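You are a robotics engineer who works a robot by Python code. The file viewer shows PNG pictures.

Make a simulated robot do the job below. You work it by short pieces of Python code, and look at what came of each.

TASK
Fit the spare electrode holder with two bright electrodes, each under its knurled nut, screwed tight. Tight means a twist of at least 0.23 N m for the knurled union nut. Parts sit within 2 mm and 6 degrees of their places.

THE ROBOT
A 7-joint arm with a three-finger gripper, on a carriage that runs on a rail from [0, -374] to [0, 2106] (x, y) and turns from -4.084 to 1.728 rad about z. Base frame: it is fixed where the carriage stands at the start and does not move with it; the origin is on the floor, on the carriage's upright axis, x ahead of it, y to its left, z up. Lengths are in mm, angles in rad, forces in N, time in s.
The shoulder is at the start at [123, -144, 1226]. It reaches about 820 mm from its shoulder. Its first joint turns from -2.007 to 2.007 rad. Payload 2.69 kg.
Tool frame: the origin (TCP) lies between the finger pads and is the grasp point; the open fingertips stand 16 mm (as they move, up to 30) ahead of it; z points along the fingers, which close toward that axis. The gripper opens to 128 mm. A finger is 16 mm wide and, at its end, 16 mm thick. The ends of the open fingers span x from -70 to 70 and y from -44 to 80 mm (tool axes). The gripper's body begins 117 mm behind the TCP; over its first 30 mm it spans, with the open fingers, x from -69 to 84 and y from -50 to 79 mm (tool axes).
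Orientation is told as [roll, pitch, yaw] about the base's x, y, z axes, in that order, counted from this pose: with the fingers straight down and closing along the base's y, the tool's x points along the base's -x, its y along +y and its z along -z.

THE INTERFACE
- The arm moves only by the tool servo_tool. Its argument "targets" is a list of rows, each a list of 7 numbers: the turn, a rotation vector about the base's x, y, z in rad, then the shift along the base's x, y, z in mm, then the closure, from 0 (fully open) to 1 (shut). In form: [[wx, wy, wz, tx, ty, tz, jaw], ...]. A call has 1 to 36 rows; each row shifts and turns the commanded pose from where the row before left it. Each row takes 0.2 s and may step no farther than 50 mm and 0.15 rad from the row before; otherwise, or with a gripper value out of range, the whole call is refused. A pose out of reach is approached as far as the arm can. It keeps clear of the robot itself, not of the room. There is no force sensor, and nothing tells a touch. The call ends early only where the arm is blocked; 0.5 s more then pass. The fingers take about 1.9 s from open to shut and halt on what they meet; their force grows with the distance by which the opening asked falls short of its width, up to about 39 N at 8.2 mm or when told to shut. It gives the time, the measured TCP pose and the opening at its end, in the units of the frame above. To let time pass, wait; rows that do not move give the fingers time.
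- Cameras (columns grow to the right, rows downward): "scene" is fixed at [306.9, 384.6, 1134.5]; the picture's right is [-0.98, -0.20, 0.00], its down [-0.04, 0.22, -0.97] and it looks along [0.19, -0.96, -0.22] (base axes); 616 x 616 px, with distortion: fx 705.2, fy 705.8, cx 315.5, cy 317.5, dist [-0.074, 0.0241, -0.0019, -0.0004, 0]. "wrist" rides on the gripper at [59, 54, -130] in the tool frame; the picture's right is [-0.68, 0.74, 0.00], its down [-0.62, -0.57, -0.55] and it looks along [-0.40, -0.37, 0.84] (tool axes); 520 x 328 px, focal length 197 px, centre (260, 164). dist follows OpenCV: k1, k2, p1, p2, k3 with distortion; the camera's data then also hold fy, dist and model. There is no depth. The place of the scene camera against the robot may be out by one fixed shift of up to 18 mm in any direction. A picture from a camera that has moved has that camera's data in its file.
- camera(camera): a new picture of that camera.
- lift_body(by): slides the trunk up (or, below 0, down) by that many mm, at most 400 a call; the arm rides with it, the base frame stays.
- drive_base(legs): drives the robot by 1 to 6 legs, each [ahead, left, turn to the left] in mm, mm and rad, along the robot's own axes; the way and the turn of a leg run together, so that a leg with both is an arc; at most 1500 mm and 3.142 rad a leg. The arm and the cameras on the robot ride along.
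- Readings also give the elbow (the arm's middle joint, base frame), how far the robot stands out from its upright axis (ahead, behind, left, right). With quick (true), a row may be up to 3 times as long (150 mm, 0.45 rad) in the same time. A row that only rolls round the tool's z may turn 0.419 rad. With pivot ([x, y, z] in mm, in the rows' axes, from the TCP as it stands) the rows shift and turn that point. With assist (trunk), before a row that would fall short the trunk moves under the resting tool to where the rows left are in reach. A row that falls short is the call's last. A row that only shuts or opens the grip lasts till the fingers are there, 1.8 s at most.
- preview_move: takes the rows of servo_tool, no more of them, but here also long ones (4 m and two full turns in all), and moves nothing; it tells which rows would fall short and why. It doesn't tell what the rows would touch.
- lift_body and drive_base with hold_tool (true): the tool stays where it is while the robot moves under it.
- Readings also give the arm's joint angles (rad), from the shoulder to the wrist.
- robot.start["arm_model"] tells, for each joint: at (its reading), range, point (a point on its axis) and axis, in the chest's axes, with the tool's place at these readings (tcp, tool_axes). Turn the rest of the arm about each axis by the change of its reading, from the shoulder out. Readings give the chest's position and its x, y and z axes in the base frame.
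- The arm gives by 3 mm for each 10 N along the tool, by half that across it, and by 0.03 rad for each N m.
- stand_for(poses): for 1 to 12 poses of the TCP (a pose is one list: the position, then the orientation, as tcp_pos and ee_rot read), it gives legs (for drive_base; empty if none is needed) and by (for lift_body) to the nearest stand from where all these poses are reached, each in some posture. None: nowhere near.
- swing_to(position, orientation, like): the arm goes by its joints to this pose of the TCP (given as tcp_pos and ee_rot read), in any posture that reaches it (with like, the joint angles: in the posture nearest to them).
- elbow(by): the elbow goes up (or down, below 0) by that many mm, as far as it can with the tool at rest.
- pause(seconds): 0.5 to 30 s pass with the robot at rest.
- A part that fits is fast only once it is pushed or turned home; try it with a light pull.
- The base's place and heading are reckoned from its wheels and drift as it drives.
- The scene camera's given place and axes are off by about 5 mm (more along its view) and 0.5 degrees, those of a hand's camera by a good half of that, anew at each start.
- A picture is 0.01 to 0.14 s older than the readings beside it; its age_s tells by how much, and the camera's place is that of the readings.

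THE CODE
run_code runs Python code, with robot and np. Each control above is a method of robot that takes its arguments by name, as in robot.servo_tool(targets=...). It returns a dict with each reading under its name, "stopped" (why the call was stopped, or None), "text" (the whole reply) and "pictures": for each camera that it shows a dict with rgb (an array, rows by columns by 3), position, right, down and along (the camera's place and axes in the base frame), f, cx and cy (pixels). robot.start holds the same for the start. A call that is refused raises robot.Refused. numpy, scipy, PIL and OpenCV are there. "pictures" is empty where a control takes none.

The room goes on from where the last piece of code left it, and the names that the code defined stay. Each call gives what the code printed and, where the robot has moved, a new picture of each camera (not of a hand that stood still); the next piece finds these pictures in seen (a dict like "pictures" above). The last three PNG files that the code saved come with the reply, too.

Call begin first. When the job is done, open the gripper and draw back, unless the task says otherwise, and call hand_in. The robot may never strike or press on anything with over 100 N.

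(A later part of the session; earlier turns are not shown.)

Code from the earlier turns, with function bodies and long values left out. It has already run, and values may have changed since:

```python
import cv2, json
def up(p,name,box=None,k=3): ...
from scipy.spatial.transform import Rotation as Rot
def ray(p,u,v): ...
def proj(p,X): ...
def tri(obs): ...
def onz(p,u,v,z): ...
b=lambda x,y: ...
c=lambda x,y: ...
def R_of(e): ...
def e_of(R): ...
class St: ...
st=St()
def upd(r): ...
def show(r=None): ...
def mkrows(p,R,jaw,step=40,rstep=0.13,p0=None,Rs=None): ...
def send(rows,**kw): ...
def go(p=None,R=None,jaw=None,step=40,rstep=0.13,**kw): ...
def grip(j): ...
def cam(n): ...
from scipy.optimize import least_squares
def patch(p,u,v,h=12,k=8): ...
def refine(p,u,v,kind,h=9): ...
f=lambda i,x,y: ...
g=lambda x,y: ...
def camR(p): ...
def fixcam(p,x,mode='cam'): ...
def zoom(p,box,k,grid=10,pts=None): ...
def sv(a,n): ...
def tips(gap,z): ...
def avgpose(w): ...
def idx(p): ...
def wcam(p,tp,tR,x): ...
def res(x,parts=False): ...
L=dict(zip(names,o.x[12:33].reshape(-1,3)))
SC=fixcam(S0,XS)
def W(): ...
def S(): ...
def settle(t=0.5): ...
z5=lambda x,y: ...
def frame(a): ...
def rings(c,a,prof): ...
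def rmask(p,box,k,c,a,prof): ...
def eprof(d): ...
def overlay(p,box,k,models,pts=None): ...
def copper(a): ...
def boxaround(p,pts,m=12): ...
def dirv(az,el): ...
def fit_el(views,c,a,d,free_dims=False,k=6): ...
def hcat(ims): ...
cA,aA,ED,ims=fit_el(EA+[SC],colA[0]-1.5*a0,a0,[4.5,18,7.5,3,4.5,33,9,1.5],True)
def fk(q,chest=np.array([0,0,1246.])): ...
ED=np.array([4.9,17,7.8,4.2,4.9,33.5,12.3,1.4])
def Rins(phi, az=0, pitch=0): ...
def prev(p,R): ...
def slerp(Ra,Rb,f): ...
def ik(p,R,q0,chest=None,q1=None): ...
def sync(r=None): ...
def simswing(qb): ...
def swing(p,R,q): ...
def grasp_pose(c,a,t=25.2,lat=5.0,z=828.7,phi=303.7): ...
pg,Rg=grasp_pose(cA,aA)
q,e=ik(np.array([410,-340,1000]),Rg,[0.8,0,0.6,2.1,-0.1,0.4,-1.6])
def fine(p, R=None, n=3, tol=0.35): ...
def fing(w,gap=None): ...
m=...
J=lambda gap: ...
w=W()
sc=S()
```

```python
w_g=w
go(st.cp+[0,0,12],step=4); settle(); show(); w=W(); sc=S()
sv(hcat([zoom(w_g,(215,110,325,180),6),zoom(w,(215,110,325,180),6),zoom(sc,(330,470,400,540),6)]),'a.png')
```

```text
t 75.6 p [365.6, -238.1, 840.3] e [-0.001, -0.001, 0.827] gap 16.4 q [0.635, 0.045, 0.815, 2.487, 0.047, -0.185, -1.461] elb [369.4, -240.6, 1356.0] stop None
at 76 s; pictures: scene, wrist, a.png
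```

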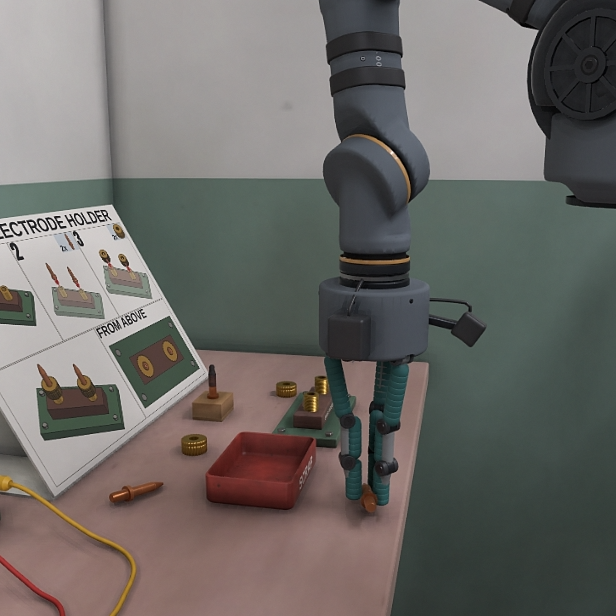

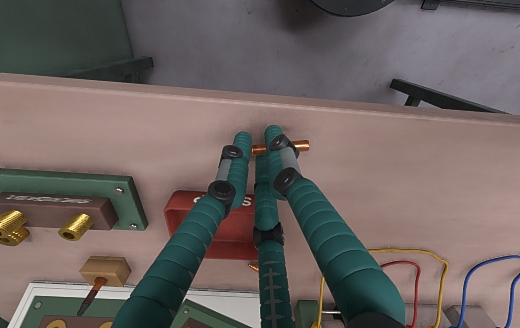

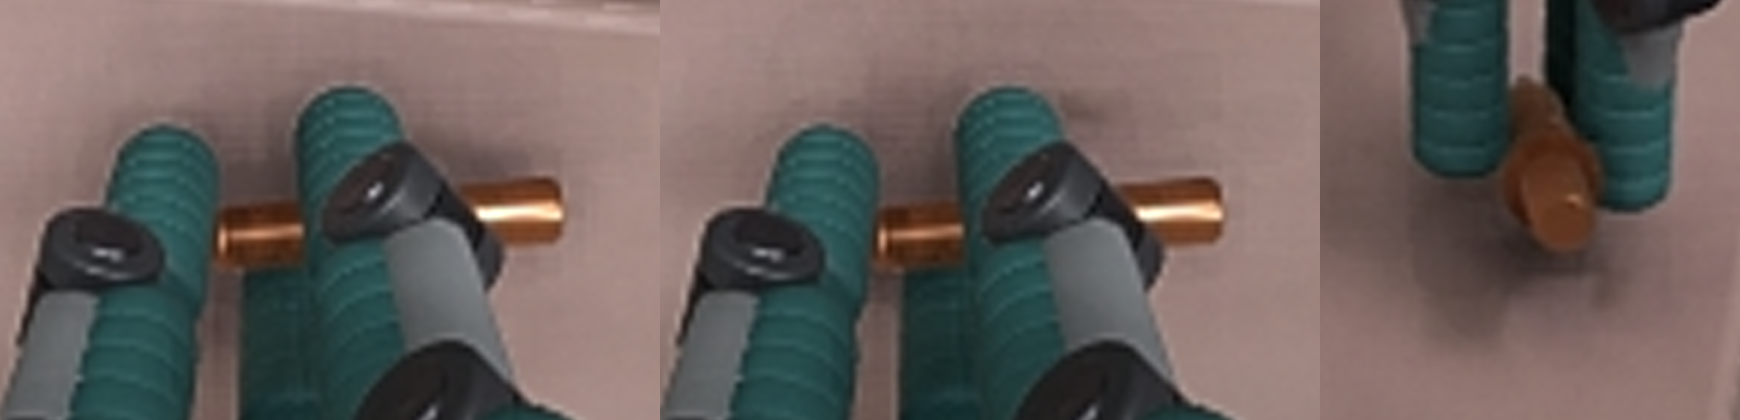

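```python
# first guess in the tool frame
ct=w_g['tR'].T@(cA+[-1.3,0.5,0]-w_g['tp']); at=w_g['tR'].T@aA; print(ct,at)
IH=[]
go([385,-245,900]); go([420,-300,980]); settle(); w=W(); sc=S(); sc['tp'],sc['tR']=w['tp'],w['tR']; IH+= [sc]
go([410,-340,1000]); show()
def Rup(at,az=0):
    # tool orientation with the rod axis vertical and tool z heading az
    f_=np.array([0,0,1.])-at*at[2]; f_/=np.linalg.norm(f_)
    A=np.stack([at,f_,np.cross(at,f_)],1); h=dirv(az,0); B=np.stack([[0,0,1.],h,np.cross([0,0,1.],h)],1)
    return B@A.T
Ri=Rup(at); print(e_of(Ri),Ri[:,2])
q,e=ik(np.array([437,-470,1010]),Ri,[1.0,0.5,1.3,2,-0.9,-1.9,-1.6]); print(q,e); simswing(q)
swing([437,-470,1010],Ri,q); settle(); w=W(); sc=S(); sc['tp'],sc['tR']=w['tp'],w['tR']; IH+=[sc]
def inhand(p): return [(p['tp']+p['tR']@ct,p['tR']@at,eprof(ED))]
def boxh(p,m=14):
    c,a,_=inhand(p)[0]; return boxaround(p,[c-20*a,c+48*a],m)
sv(hcat([overlay(p,boxh(p),8,inhand(p)) for p in IH+[w]]),'a.png')
```

```text
[-17.687  18.829  20.581] [ 0.552 -0.824  0.129]
t 78.9 p [412.2, -340.8, 1000.2] e [0.003, -0.001, 0.825] gap 16.4 q [0.775, -0.003, 0.435, 1.977, -0.222, 0.852, -1.819] elb [283.2, -215.7, 1429.3] stop None
[-1.726  0.585  1.485] [0.992 0.    0.129]
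[ 1.     0.527  1.382  1.694 -0.803 -2.096 -1.381] 2.448354558382007e-13
   [ 411. -342. 1000.] [-0.  0. -1.] wrist [ 411. -342. 1280.] elb [ 281. -216. 1430.]
   [ 430. -491.  964.] [ 0.17 -0.33 -0.93] wrist [ 382. -398. 1224.] elb [ 285. -271. 1397.]
   [ 458. -582.  953.] [ 0.43 -0.5  -0.75] wrist [ 337. -443. 1164.] elb [ 272. -324. 1356.]
   [ 482. -604.  958.] [ 0.72 -0.47 -0.51] wrist [ 281. -471. 1101.] elb [ 244. -369. 1309.]
   [ 482. -561.  977.] [ 0.93 -0.29 -0.21] wrist [ 220. -481. 1037.] elb [ 205. -402. 1258.]
   [ 437. -470. 1010.] [ 0.99 -0.    0.13] wrist [ 159. -470.  974.] elb [ 157. -420. 1204.]
Traceback (most recent call last):
  File "code26", line 14, in <module>
    swing([437,-470,1010],Ri,q); settle(); w=W(); sc=S(); sc['tp'],sc['tR']=w['tp'],w['tR']; IH+=[sc]
    ~~~~~^^^^^^^^^^^^^^^^^^^^^^
  File "code21", line 3, in swing
    r=robot.swing_to(position=[float(x) for x in p],orientation=[float(x) for x in e_of(R)],like=[float(x) for x in q]); sync(r)
Refused: it found no way there; nothing moved
at 79 s; pictures: scene, wrist
```

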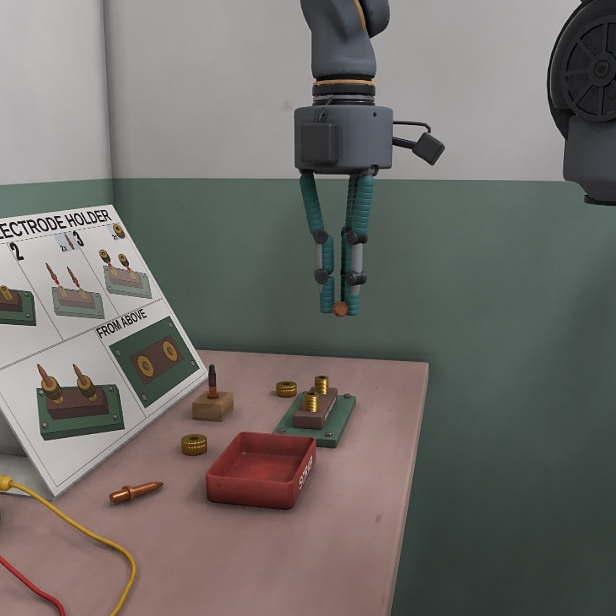

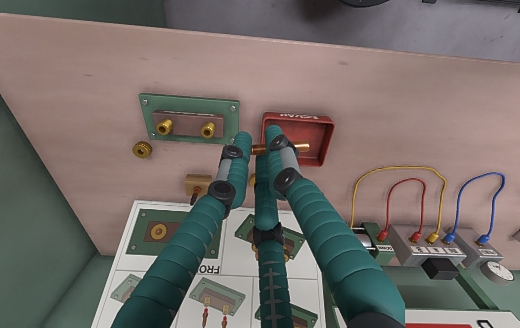

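```python
def inhand(p): return [(p['tp']+p['tR']@ct,p['tR']@at,eprof(ED))]
def boxh(p,m=14):
    c,a,_=inhand(p)[0]; return boxaround(p,[c-20*a,c+48*a],m)
def WS():
    settle(); w=W(); sc=S(); sc['tp'],sc['tR']=w['tp'],w['tR']; return w,sc
w,sc=WS(); IH+=[sc]
q,e=ik(np.array([437,-470,1010]),Rins(300),[1.0,0.5,1.3,2,-0.9,-1.9,-1.6]); print(q,e)
swing([437,-470,1010],Rins(300),q); w,sc=WS(); IH+=[sc]
print(prev([437,-487,915],Ri)); print(prev([437,-487,872],Ri))
sv(hcat([overlay(p,boxh(p),8,inhand(p)) for p in IH+[w]]),'a.png')
```

```text
[ 1.     0.533  1.259  1.798 -0.92  -1.907 -1.397] 3.194625351403035e-13
Traceback (most recent call last):
  File "code27", line 9, in <module>
    swing([437,-470,1010],Rins(300),q); w,sc=WS(); IH+=[sc]
    ~~~~~^^^^^^^^^^^^^^^^^^^^^^^^^^^^^
  File "code21", line 3, in swing
    r=robot.swing_to(position=[float(x) for x in p],orientation=[float(x) for x in e_of(R)],like=[float(x) for x in q]); sync(r)
Refused: it found no way there; nothing moved
at 79 s; pictures: scene, wrist
```

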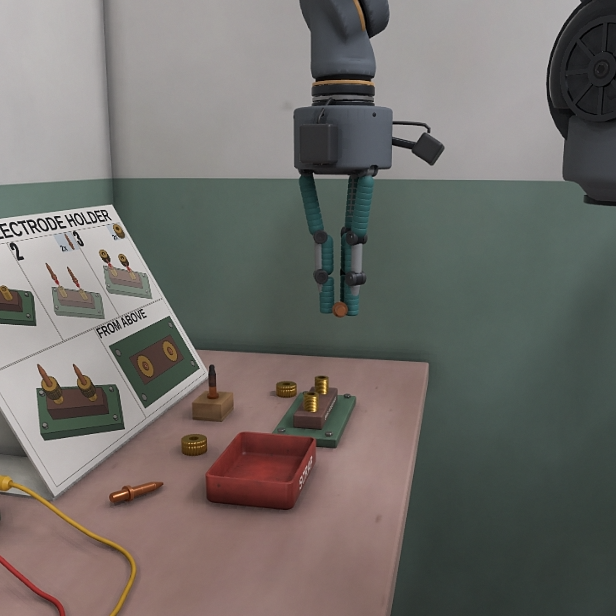

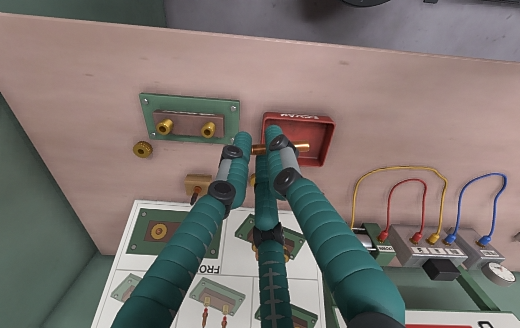

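```python
def swing2(p,R,seed,n=2,lift=25):
    qb,e=ik(np.array(p,float),R,seed); assert e<0.5
    qa=np.array(st.last['joint angles']); ch=np.array(st.last['chest position']); pa=st.p.copy()
    for i in range(1,n):
        qm=qa+(qb-qa)*i/n; pm,Rm,_=fk(qm,ch); pl=pa+(np.array(p)-pa)*i/n
        pm=0.6*pm+0.4*pl; pm[2]=max(pm[2],pl[2]-lift); qm,e=ik(pm,Rm,qm); print('mid',pm,qm,e)
        swing(pm,Rm,qm)
        if st.last['stopped']: return
    swing(p,R,qb)
swing2([437,-470,1000],Rins(300),[1.0,0.5,1.3,2,-0.9,-1.9,-1.6]); w,sc=WS(); IH+=[sc]
print(prev([437,-487,915],Ri)); print(prev([437,-487,872],Ri))
sv(hcat([overlay(p,boxh(p),8,inhand(p)) for p in IH[1:]+[w]]),'a.png')
```

```text
mid [ 443.083 -516.417  975.1  ] [ 0.887  0.2    0.667  2.244 -0.274 -0.685 -1.791] 1.3174046597040048e-13
t 81.7 p [442.6, -516.5, 975.5] e [-0.725, 0.373, 1.216] gap 16.4 q [0.852, 0.253, 0.665, 2.243, -0.298, -0.681, -1.782] elb [254.9, -298.8, 1390.0] stop None
t 83.8 p [436.2, -469.4, 999.0] e [-1.571, 0.522, 1.574] gap 16.4 q [1.042, 0.475, 1.286, 1.791, -0.908, -1.906, -1.415] elb [152.7, -422.7, 1230.6] stop None
every row is in reach
every row is in reach
at 84 s; pictures: scene, wrist, a.png
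```

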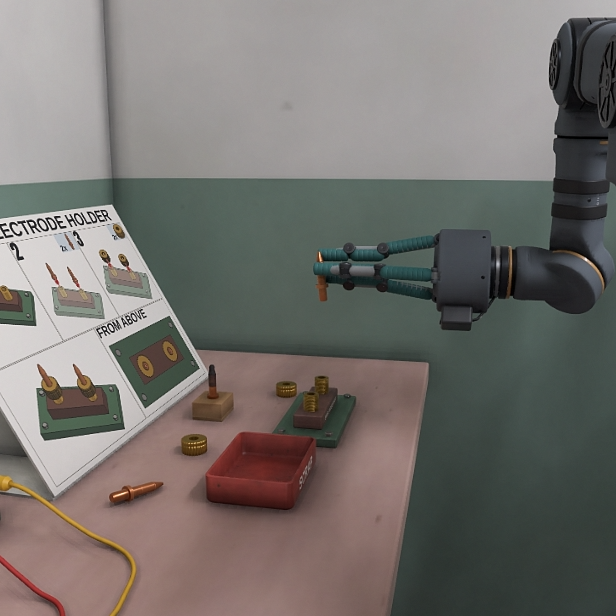

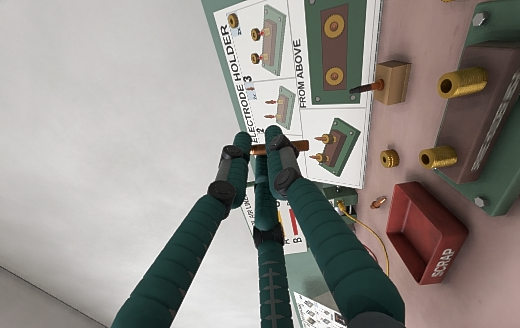

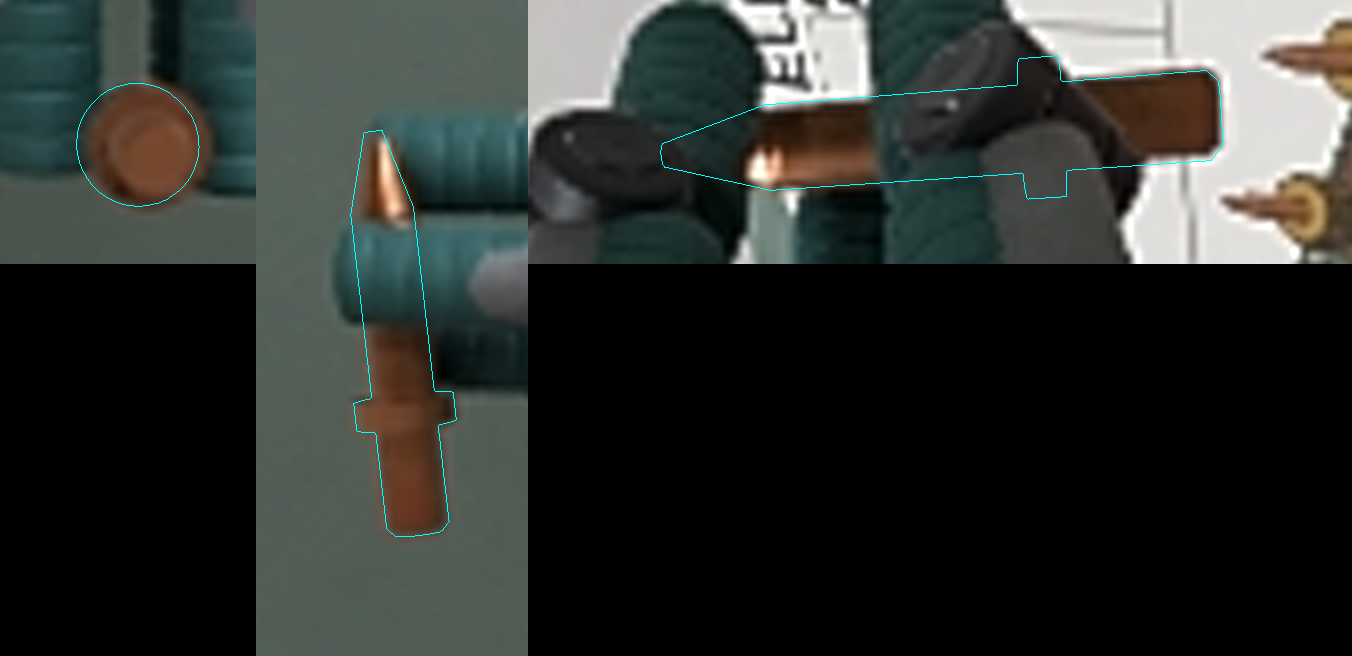

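```python
def fit_hand(wv,svs,ct,at,k=6):
    # wv: wrist view over the pink table; svs: scene side views. Returns collar origin and axis in the tool frame
    items=[]
    for p in [wv]+svs:
        c=p['tp']+p['tR']@ct;a=p['tR']@at; bx=boxaround(p,[c-20*a,c+48*a],12); z=zoom(p,bx,k).astype(float)
        m=rmask(p,bx,k,c,a,eprof(ED))>0
        if p is wv:
            ok=(z[...,0]-z[...,1]>10)|(z[...,0]>200); ok=cv2.erode(ok.astype(np.uint8),np.ones((2*k+1,2*k+1),np.uint8))>0
            cp=copper(z)
        else:
            fm=[f_ for f_ in fing(p,16.4)]; dist=[np.linalg.norm(f_[0]-p['position']) for f_ in fm]; f0=fm[int(np.argmin(dist))]
            ok=rmask(p,bx,k,f0[0],f0[1],[(-40,10),(30.5,10)])==0
            cp=(z[...,0]-z[...,1])
        bg=np.median(cp[~m&ok]); fg=np.median(cp[m&ok]); t=np.clip((cp-bg)/(fg-bg),0,1); t=np.clip((t-0.5)*3+0.5,0,1); t[z[...,0]>205]=1
        items.append((p,bx,cv2.GaussianBlur(t,(0,0),k*0.5),ok))
    a,u,v=frame(at); n=len(svs)
    def un(x): return ct+x[:3],(a+(x[3]*u+x[4]*v)/30)/np.linalg.norm(a+(x[3]*u+x[4]*v)/30)
    def rs_(x):
        c_,a_=un(x)
        return np.concatenate([((cv2.GaussianBlur(rmask(p,bx,k,p['tp']+p['tR']@c_,p['tR']@a_,eprof(ED))/255.,(0,0),k*0.5)-t)*ok)[::3,::3].ravel() for p,bx,t,ok in items])
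    def jac(x): return np.stack([(rs_(x+0.25*e)-rs_(x-0.25*e))/0.5 for e in np.eye(len(x))],1)
    o=least_squares(rs_,np.zeros(5),jac=jac,max_nfev=20)
    return un(o.x)
for i in range(2): ct,at=fit_hand(w_g,[sc],ct,at); print(ct,at)
Ri=Rup(at)
def tool_for(Xc,R): return np.array(Xc)-R@ct
go(tool_for(L['hF']+[0,0,17+30],Ri),Ri,step=25,rstep=0.05); w2,sc2=WS(); show(); print(st.cp-w2['tp'],Rot.from_matrix(w2['tR']@Ri.T).as_rotvec())
stud=lambda h:(L[h],np.array([0,0,1.]),[(-22,9),(-0.8,9),(0,8.3)])
sv(hcat([overlay(w_g,boxh(w_g),8,inhand(w_g)),overlay(sc,boxh(sc),8,inhand(sc))]),'a.png')
sv(hcat([overlay(w2,(220,100,380,190),7,inhand(w2)+[stud('hF')]),overlay(sc2,(295,300,350,410),8,inhand(sc2)+[stud('hF')])]),'b.png')
```

```text
[-17.773  18.798  20.895] [ 0.551 -0.828  0.108]
[-17.773  18.798  20.895] [ 0.551 -0.828  0.108]
t 86.1 p [435.5, -492.1, 920.1] e [-1.699, 0.583, 1.498] gap 16.4 q [1.1, 0.391, 1.688, 1.293, -0.787, -2.046, -1.311] elb [152.3, -420.4, 1115.4] stop None
[ 1.863  0.729 -0.532] [ 0.001  0.001 -0.002]
at 86 s; pictures: scene, wrist, a.png, b.png
```

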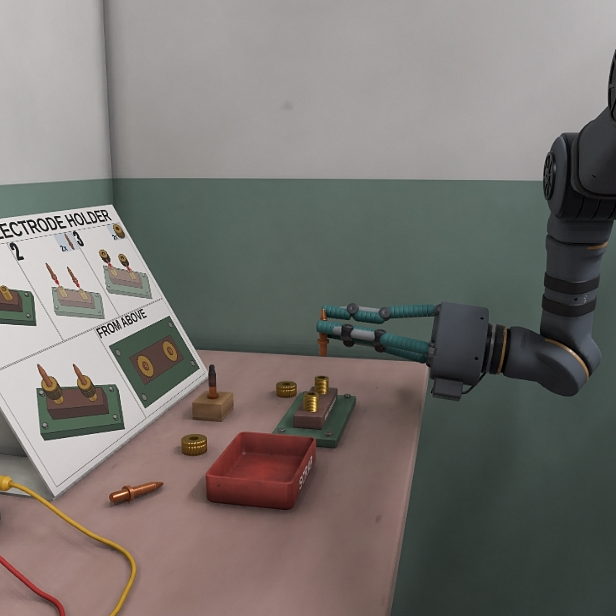

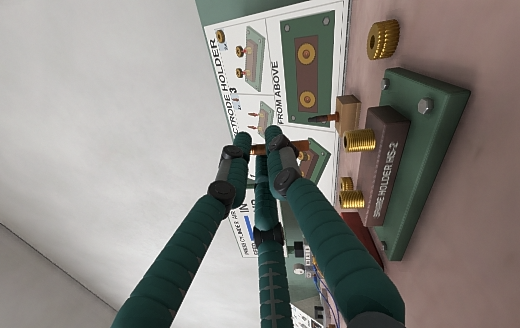

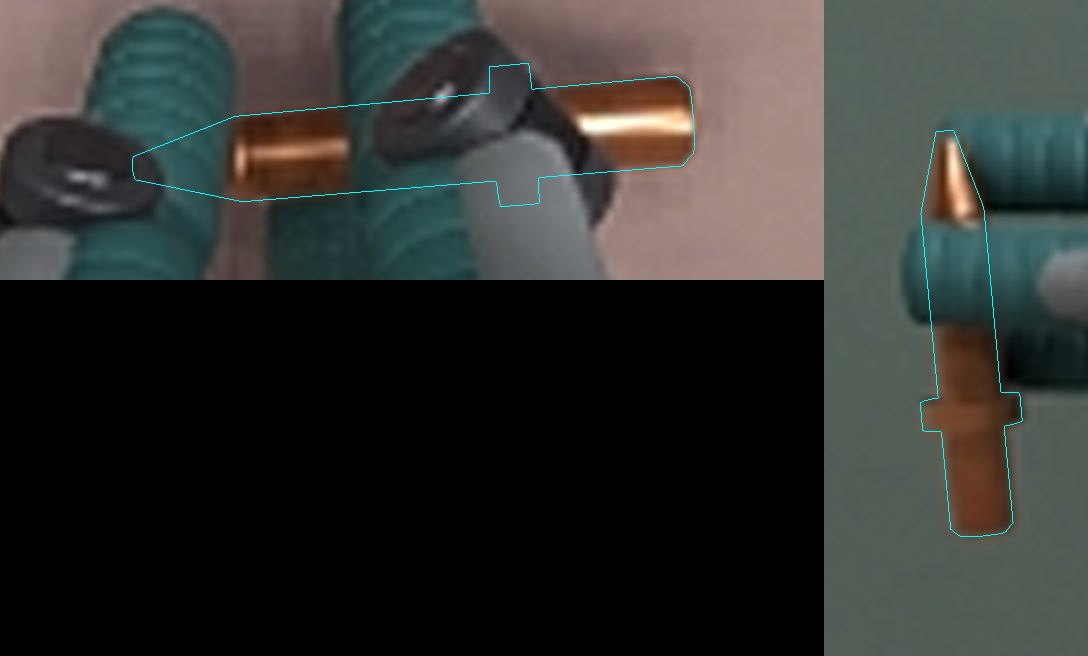

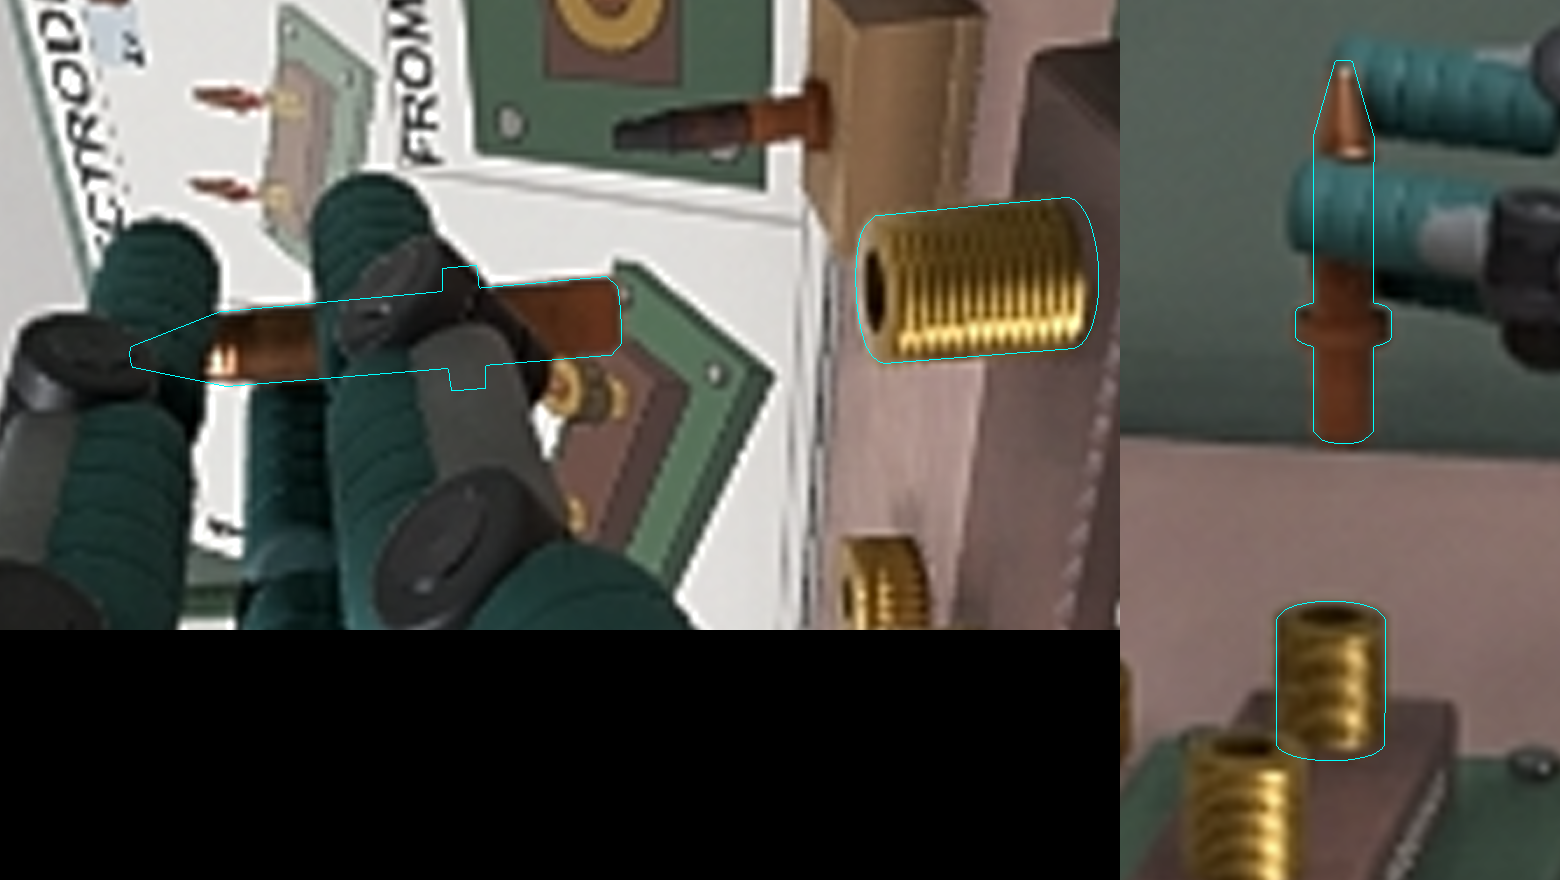

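```python
def ony(p,u,v,y):
    o,d=ray(p,u,v);return o+d*(y-o[1])/d[1]
print('box corner',ony(SC,433,398,-470),ony(SC,433,398,-490),ony(SC,430,393,-430))
bias=np.array([1.5,0.7,-0.5])
def rel(w,h):
    c=w['tp']+w['tR']@ct; a=w['tR']@at; e=c-17*a-L[h]; print('stub end - socket',e,'axis',a); return e
def look(h):
    w,sc=WS(); rel(w,h)
    u,v=proj(sc,L[h])[0]; u,v=int(u),int(v)
    sv(hcat([overlay(w,(260,115,360,180),10,inhand(w)+[stud(h)]),overlay(sc,(u-22,v-45,u+22,v+22),12,inhand(sc)+[stud(h)])]),'a.png')
    sv(hcat([zoom(w,(260,115,360,180),10),zoom(sc,(u-22,v-45,u+22,v+22),12)]),'b.png')
    return w,sc
go(tool_for(L['hF']+[0,0,17+4],Ri)+bias,Ri,step=8); w,sc=look('hF'); show()
```

```text
box corner [ 314.71 -470.    836.77] [ 315.237 -490.     829.868] [ 317.474 -430.     856.663]
stub end - socket [2.146 1.487 4.07 ] axis [ 0.002 -0.002  1.   ]
t 87.7 p [441.0, -489.9, 895.1] e [-1.699, 0.581, 1.5] gap 16.4 q [1.115, 0.363, 1.792, 1.161, -0.775, -2.039, -1.286] elb [155.7, -413.0, 1085.8] stop None
at 88 s; pictures: scene, wrist, a.png, b.png
```

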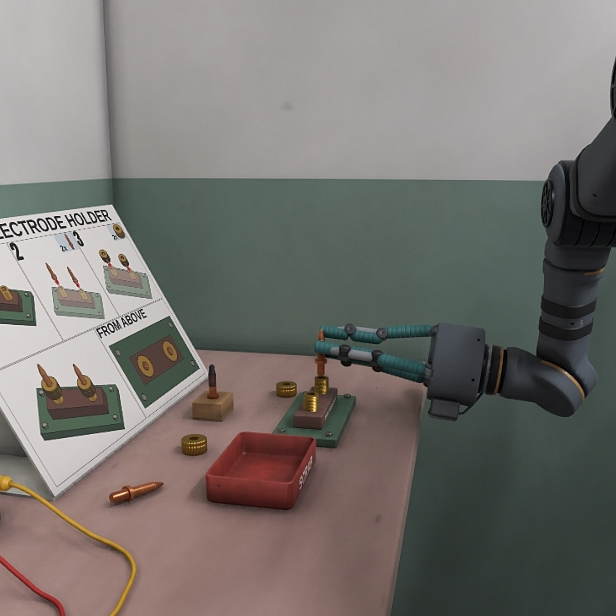

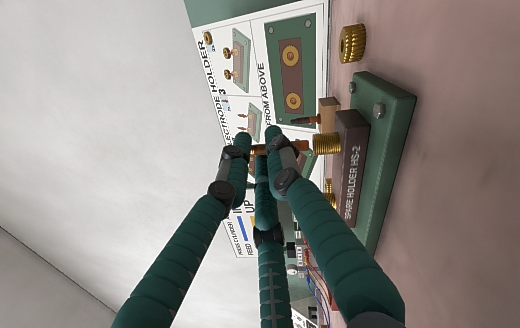

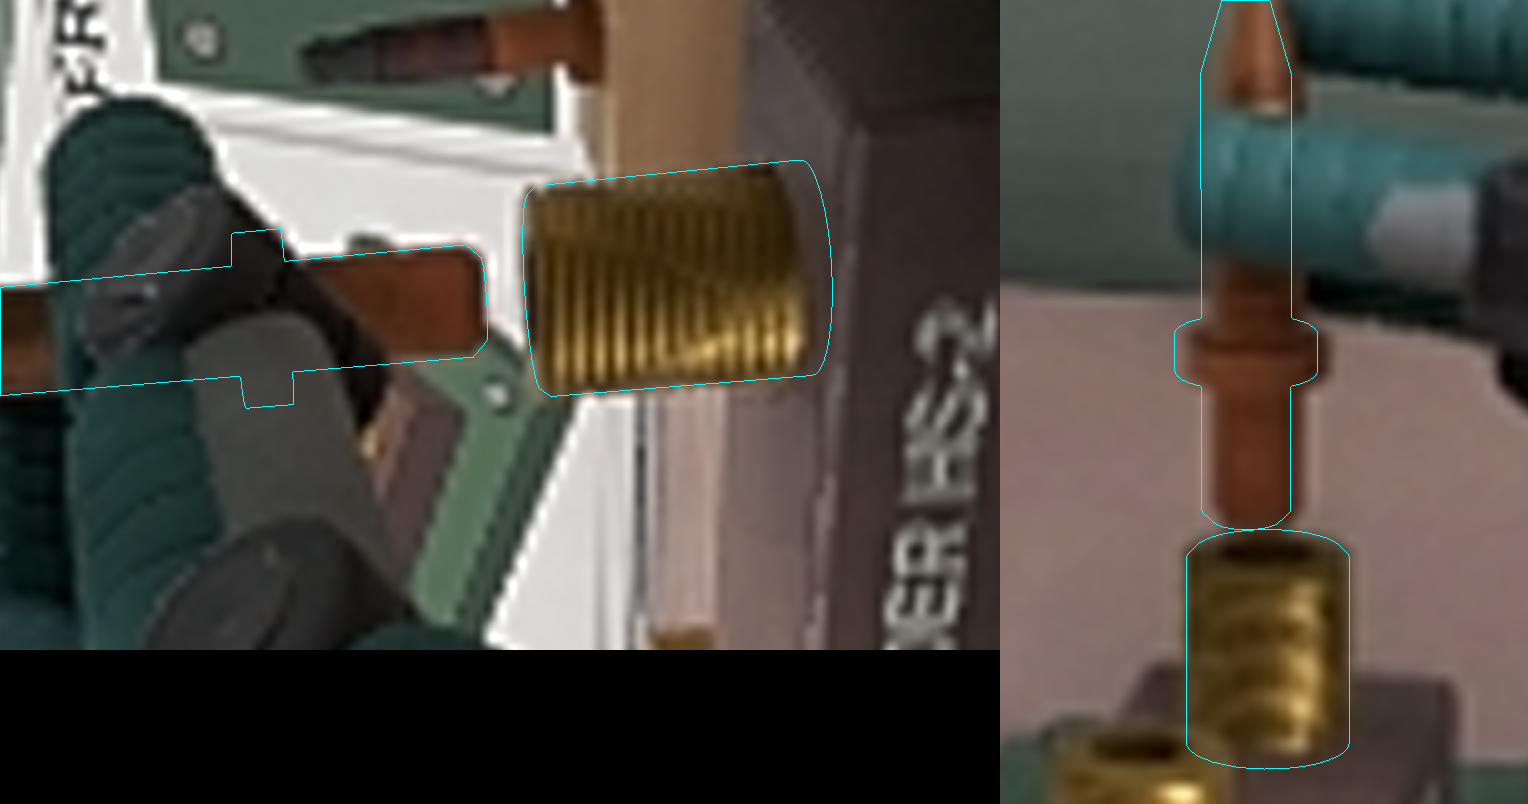

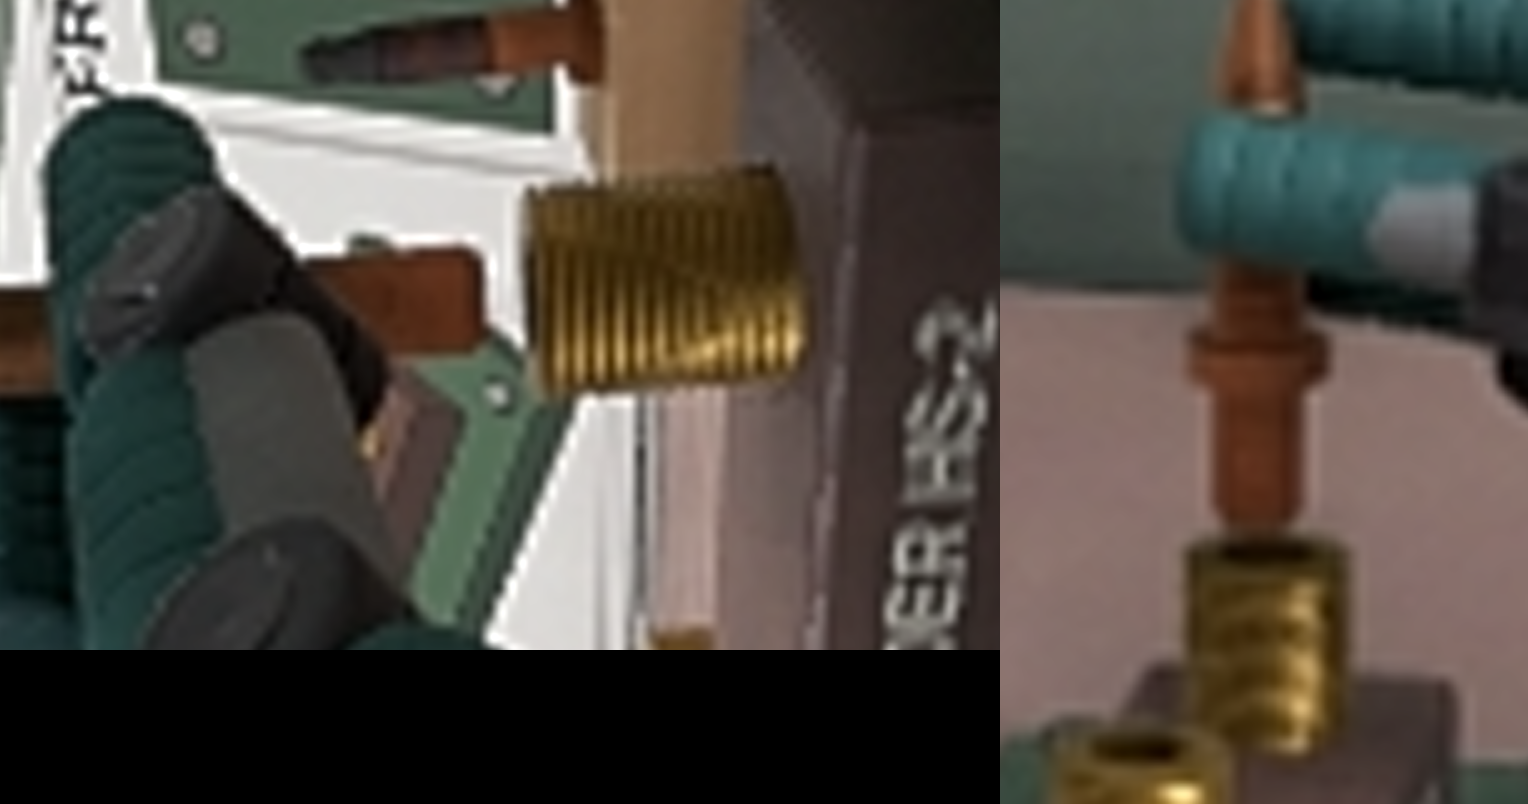

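```python
go(st.cp+[-0.9,-0.9,-2.5]); w,sc=look('hF'); show()
```

```text
stub end - socket [ 1.57  -0.701  2.038] axis [ 0.002 -0.001  1.   ]
t 88.7 p [439.4, -491.4, 891.8] e [-1.699, 0.582, 1.497] gap 16.4 q [1.121, 0.36, 1.803, 1.141, -0.777, -2.037, -1.278] elb [153.4, -414.1, 1083.5] stop None
at 89 s; pictures: scene, wrist, a.png, b.png
```

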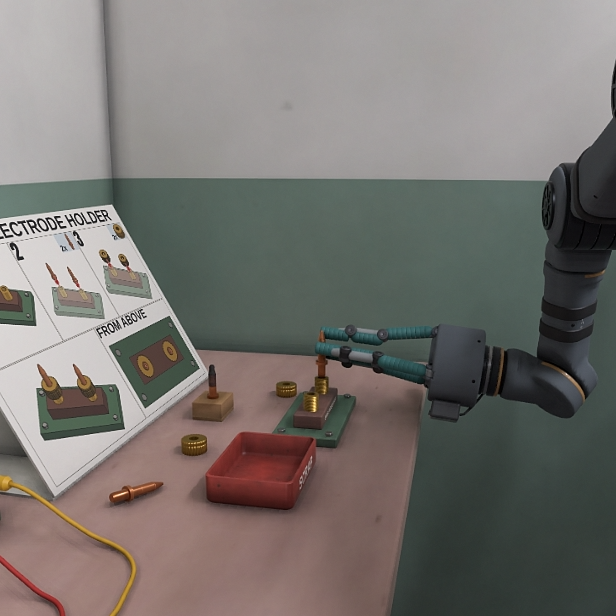

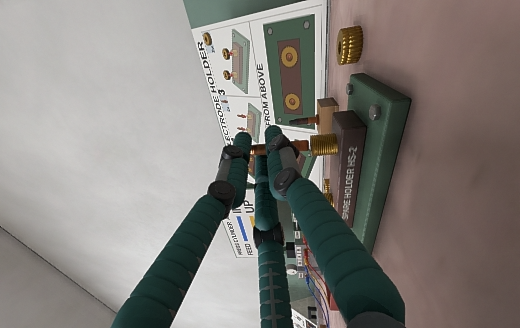

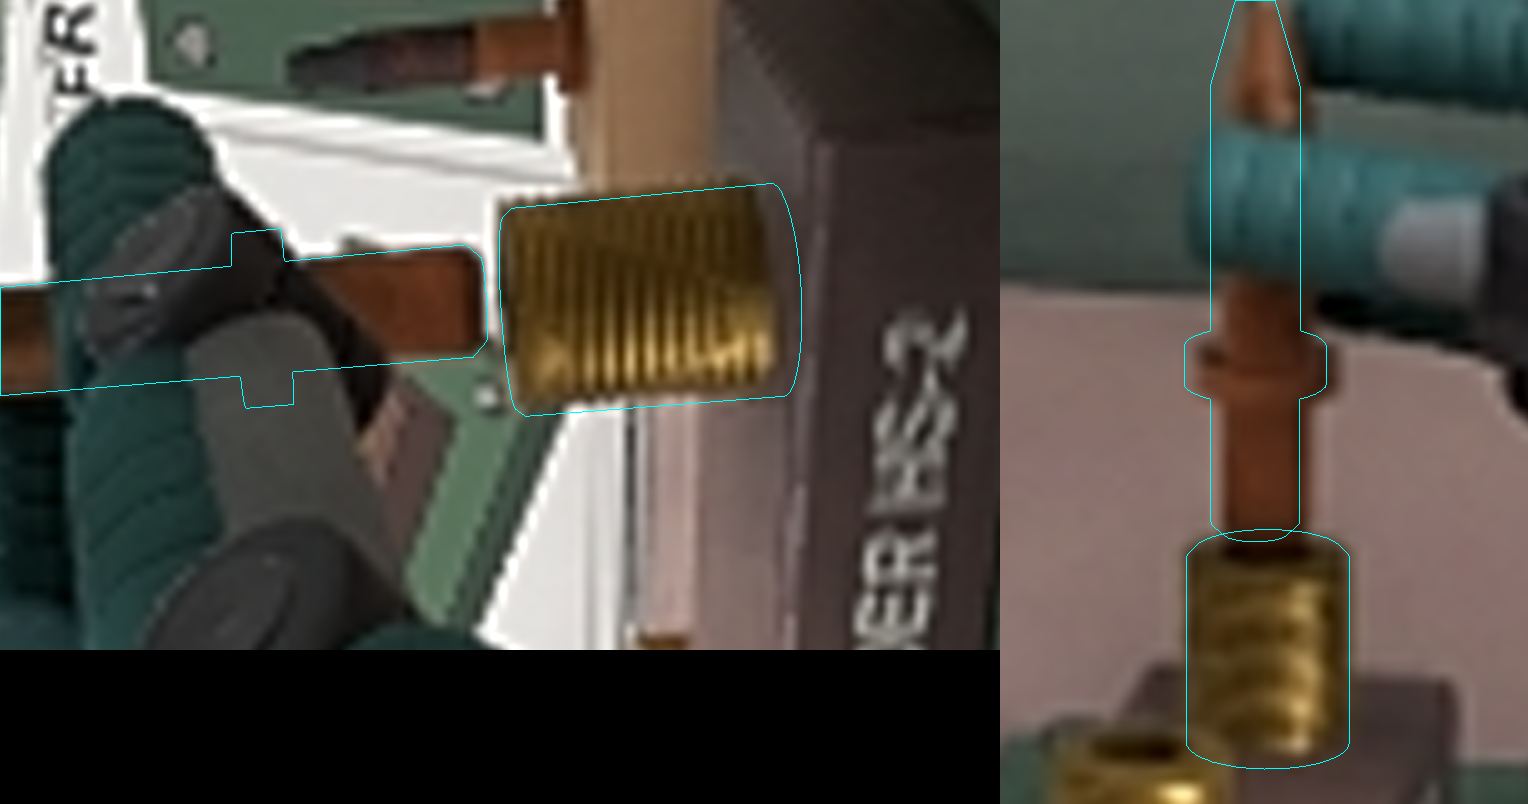

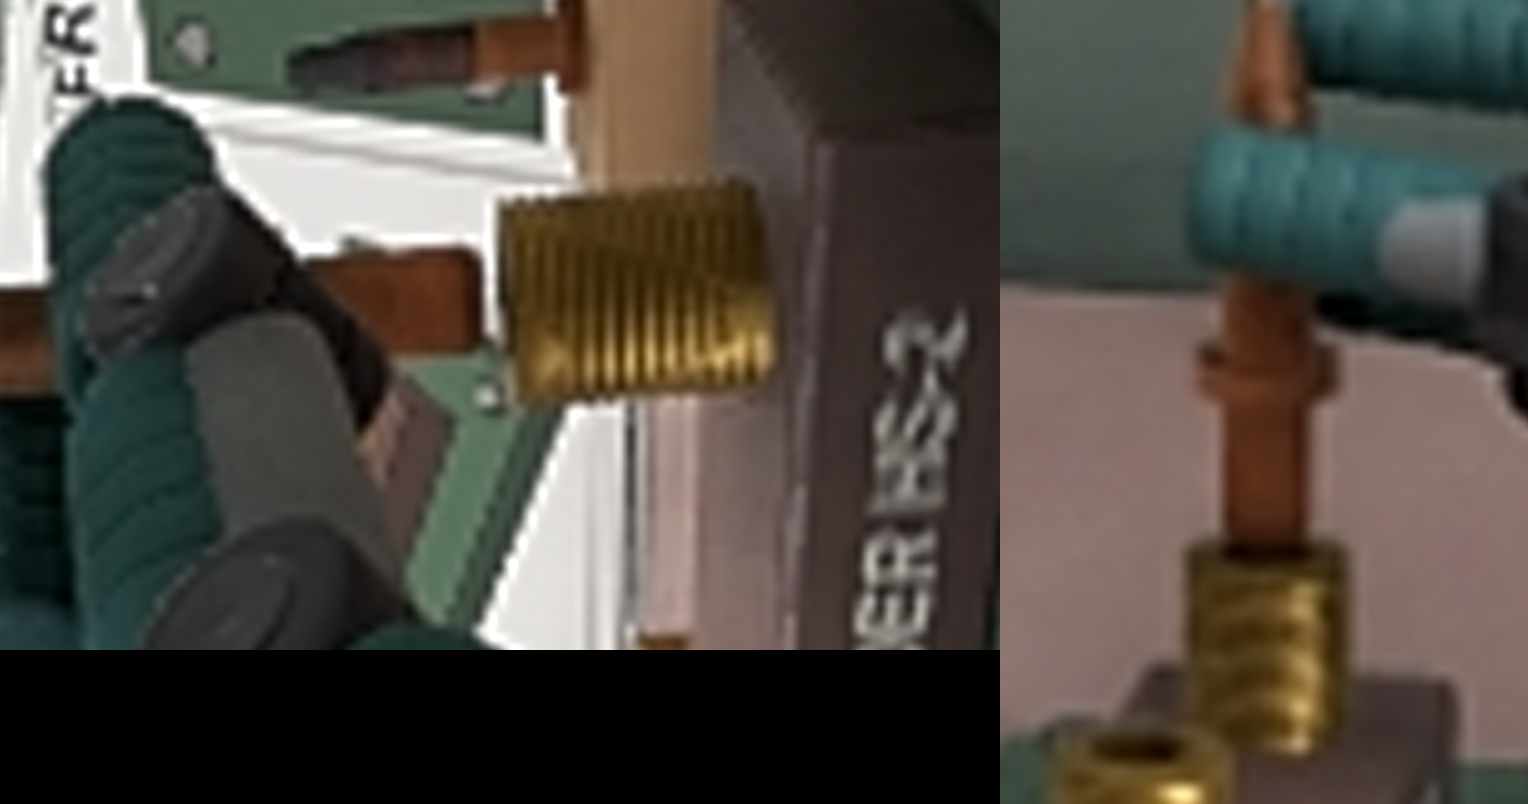

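```python
go(st.cp+[-0.1,0.5,0]); go(st.cp+[0,0,-4.5],step=1); w,sc=look('hF'); show(); print(st.cp)
```

```text
stub end - socket [ 1.002  0.482 -3.135] axis [ 0.001 -0.002  1.   ]
t 90.9 p [438.7, -490.4, 886.5] e [-1.698, 0.581, 1.497] gap 16.4 q [1.124, 0.353, 1.824, 1.115, -0.775, -2.035, -1.274] elb [152.9, -408.7, 1078.4] stop None
[ 438.852 -491.443  886.733]
at 91 s; pictures: scene, wrist, a.png, b.png
```

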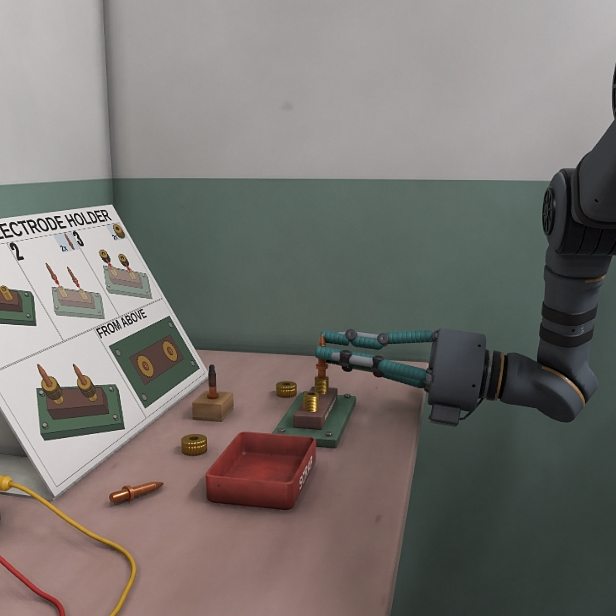

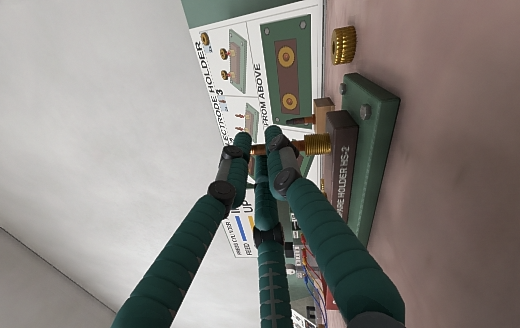

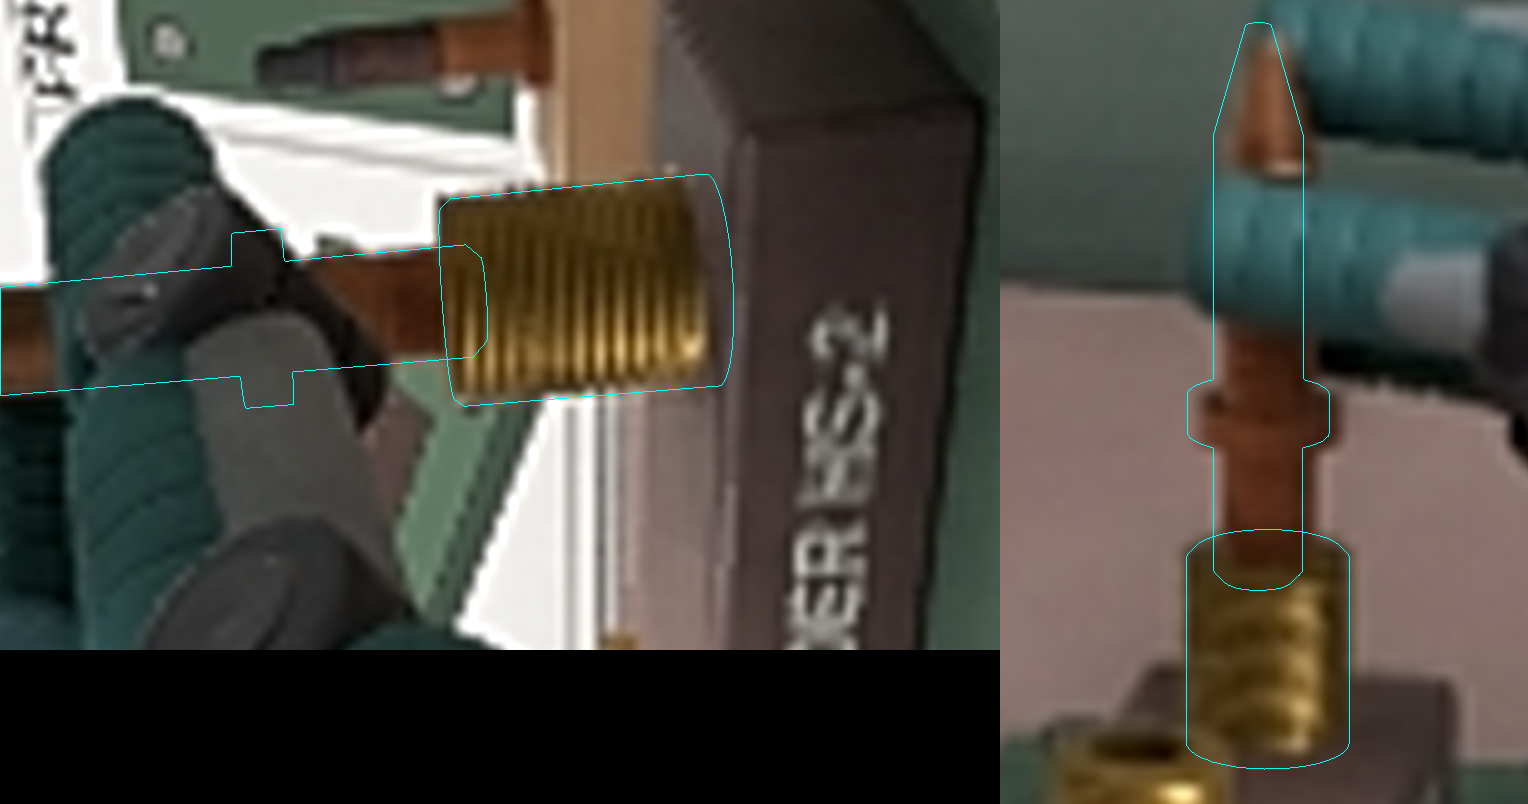

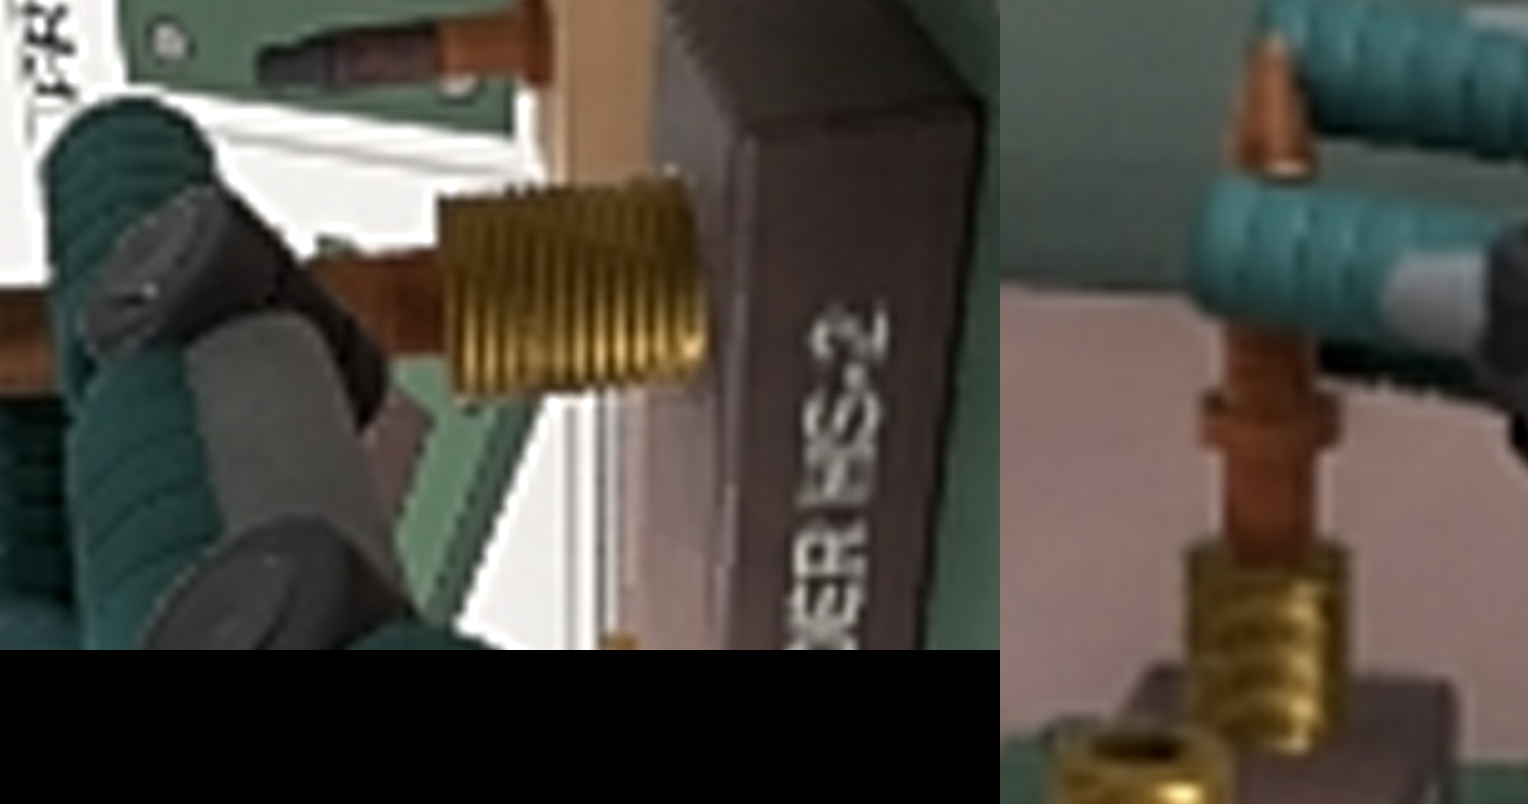

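```python
go(st.cp+[0.2,0,-6],step=1); w,sc=look('hF'); show(); print(st.cp)
if abs(st.p[2]-st.cp[2])<1.5:
    go(st.cp+[0,0,-6],step=1); w,sc=look('hF'); show(); print(st.cp)
```

```text
stub end - socket [ 2.015  0.802 -9.042] axis [ 0.001 -0.001  1.   ]
t 92.9 p [439.2, -490.5, 880.2] e [-1.701, 0.581, 1.498] gap 16.4 q [1.129, 0.347, 1.845, 1.086, -0.773, -2.033, -1.267] elb [151.8, -406.4, 1071.3] stop None
[ 439.052 -491.443  880.733]
stub end - socket [  0.717   0.807 -14.045] axis [ 0.001 -0.003  1.   ]
t 94.7 p [439.1, -490.3, 875.8] e [-1.699, 0.58, 1.496] gap 16.4 q [1.134, 0.337, 1.873, 1.044, -0.771, -2.03, -1.255] elb [150.2, -406.7, 1063.2] stop None
[ 439.052 -491.443  874.733]
at 95 s; pictures: scene, wrist, a.png, b.png
```

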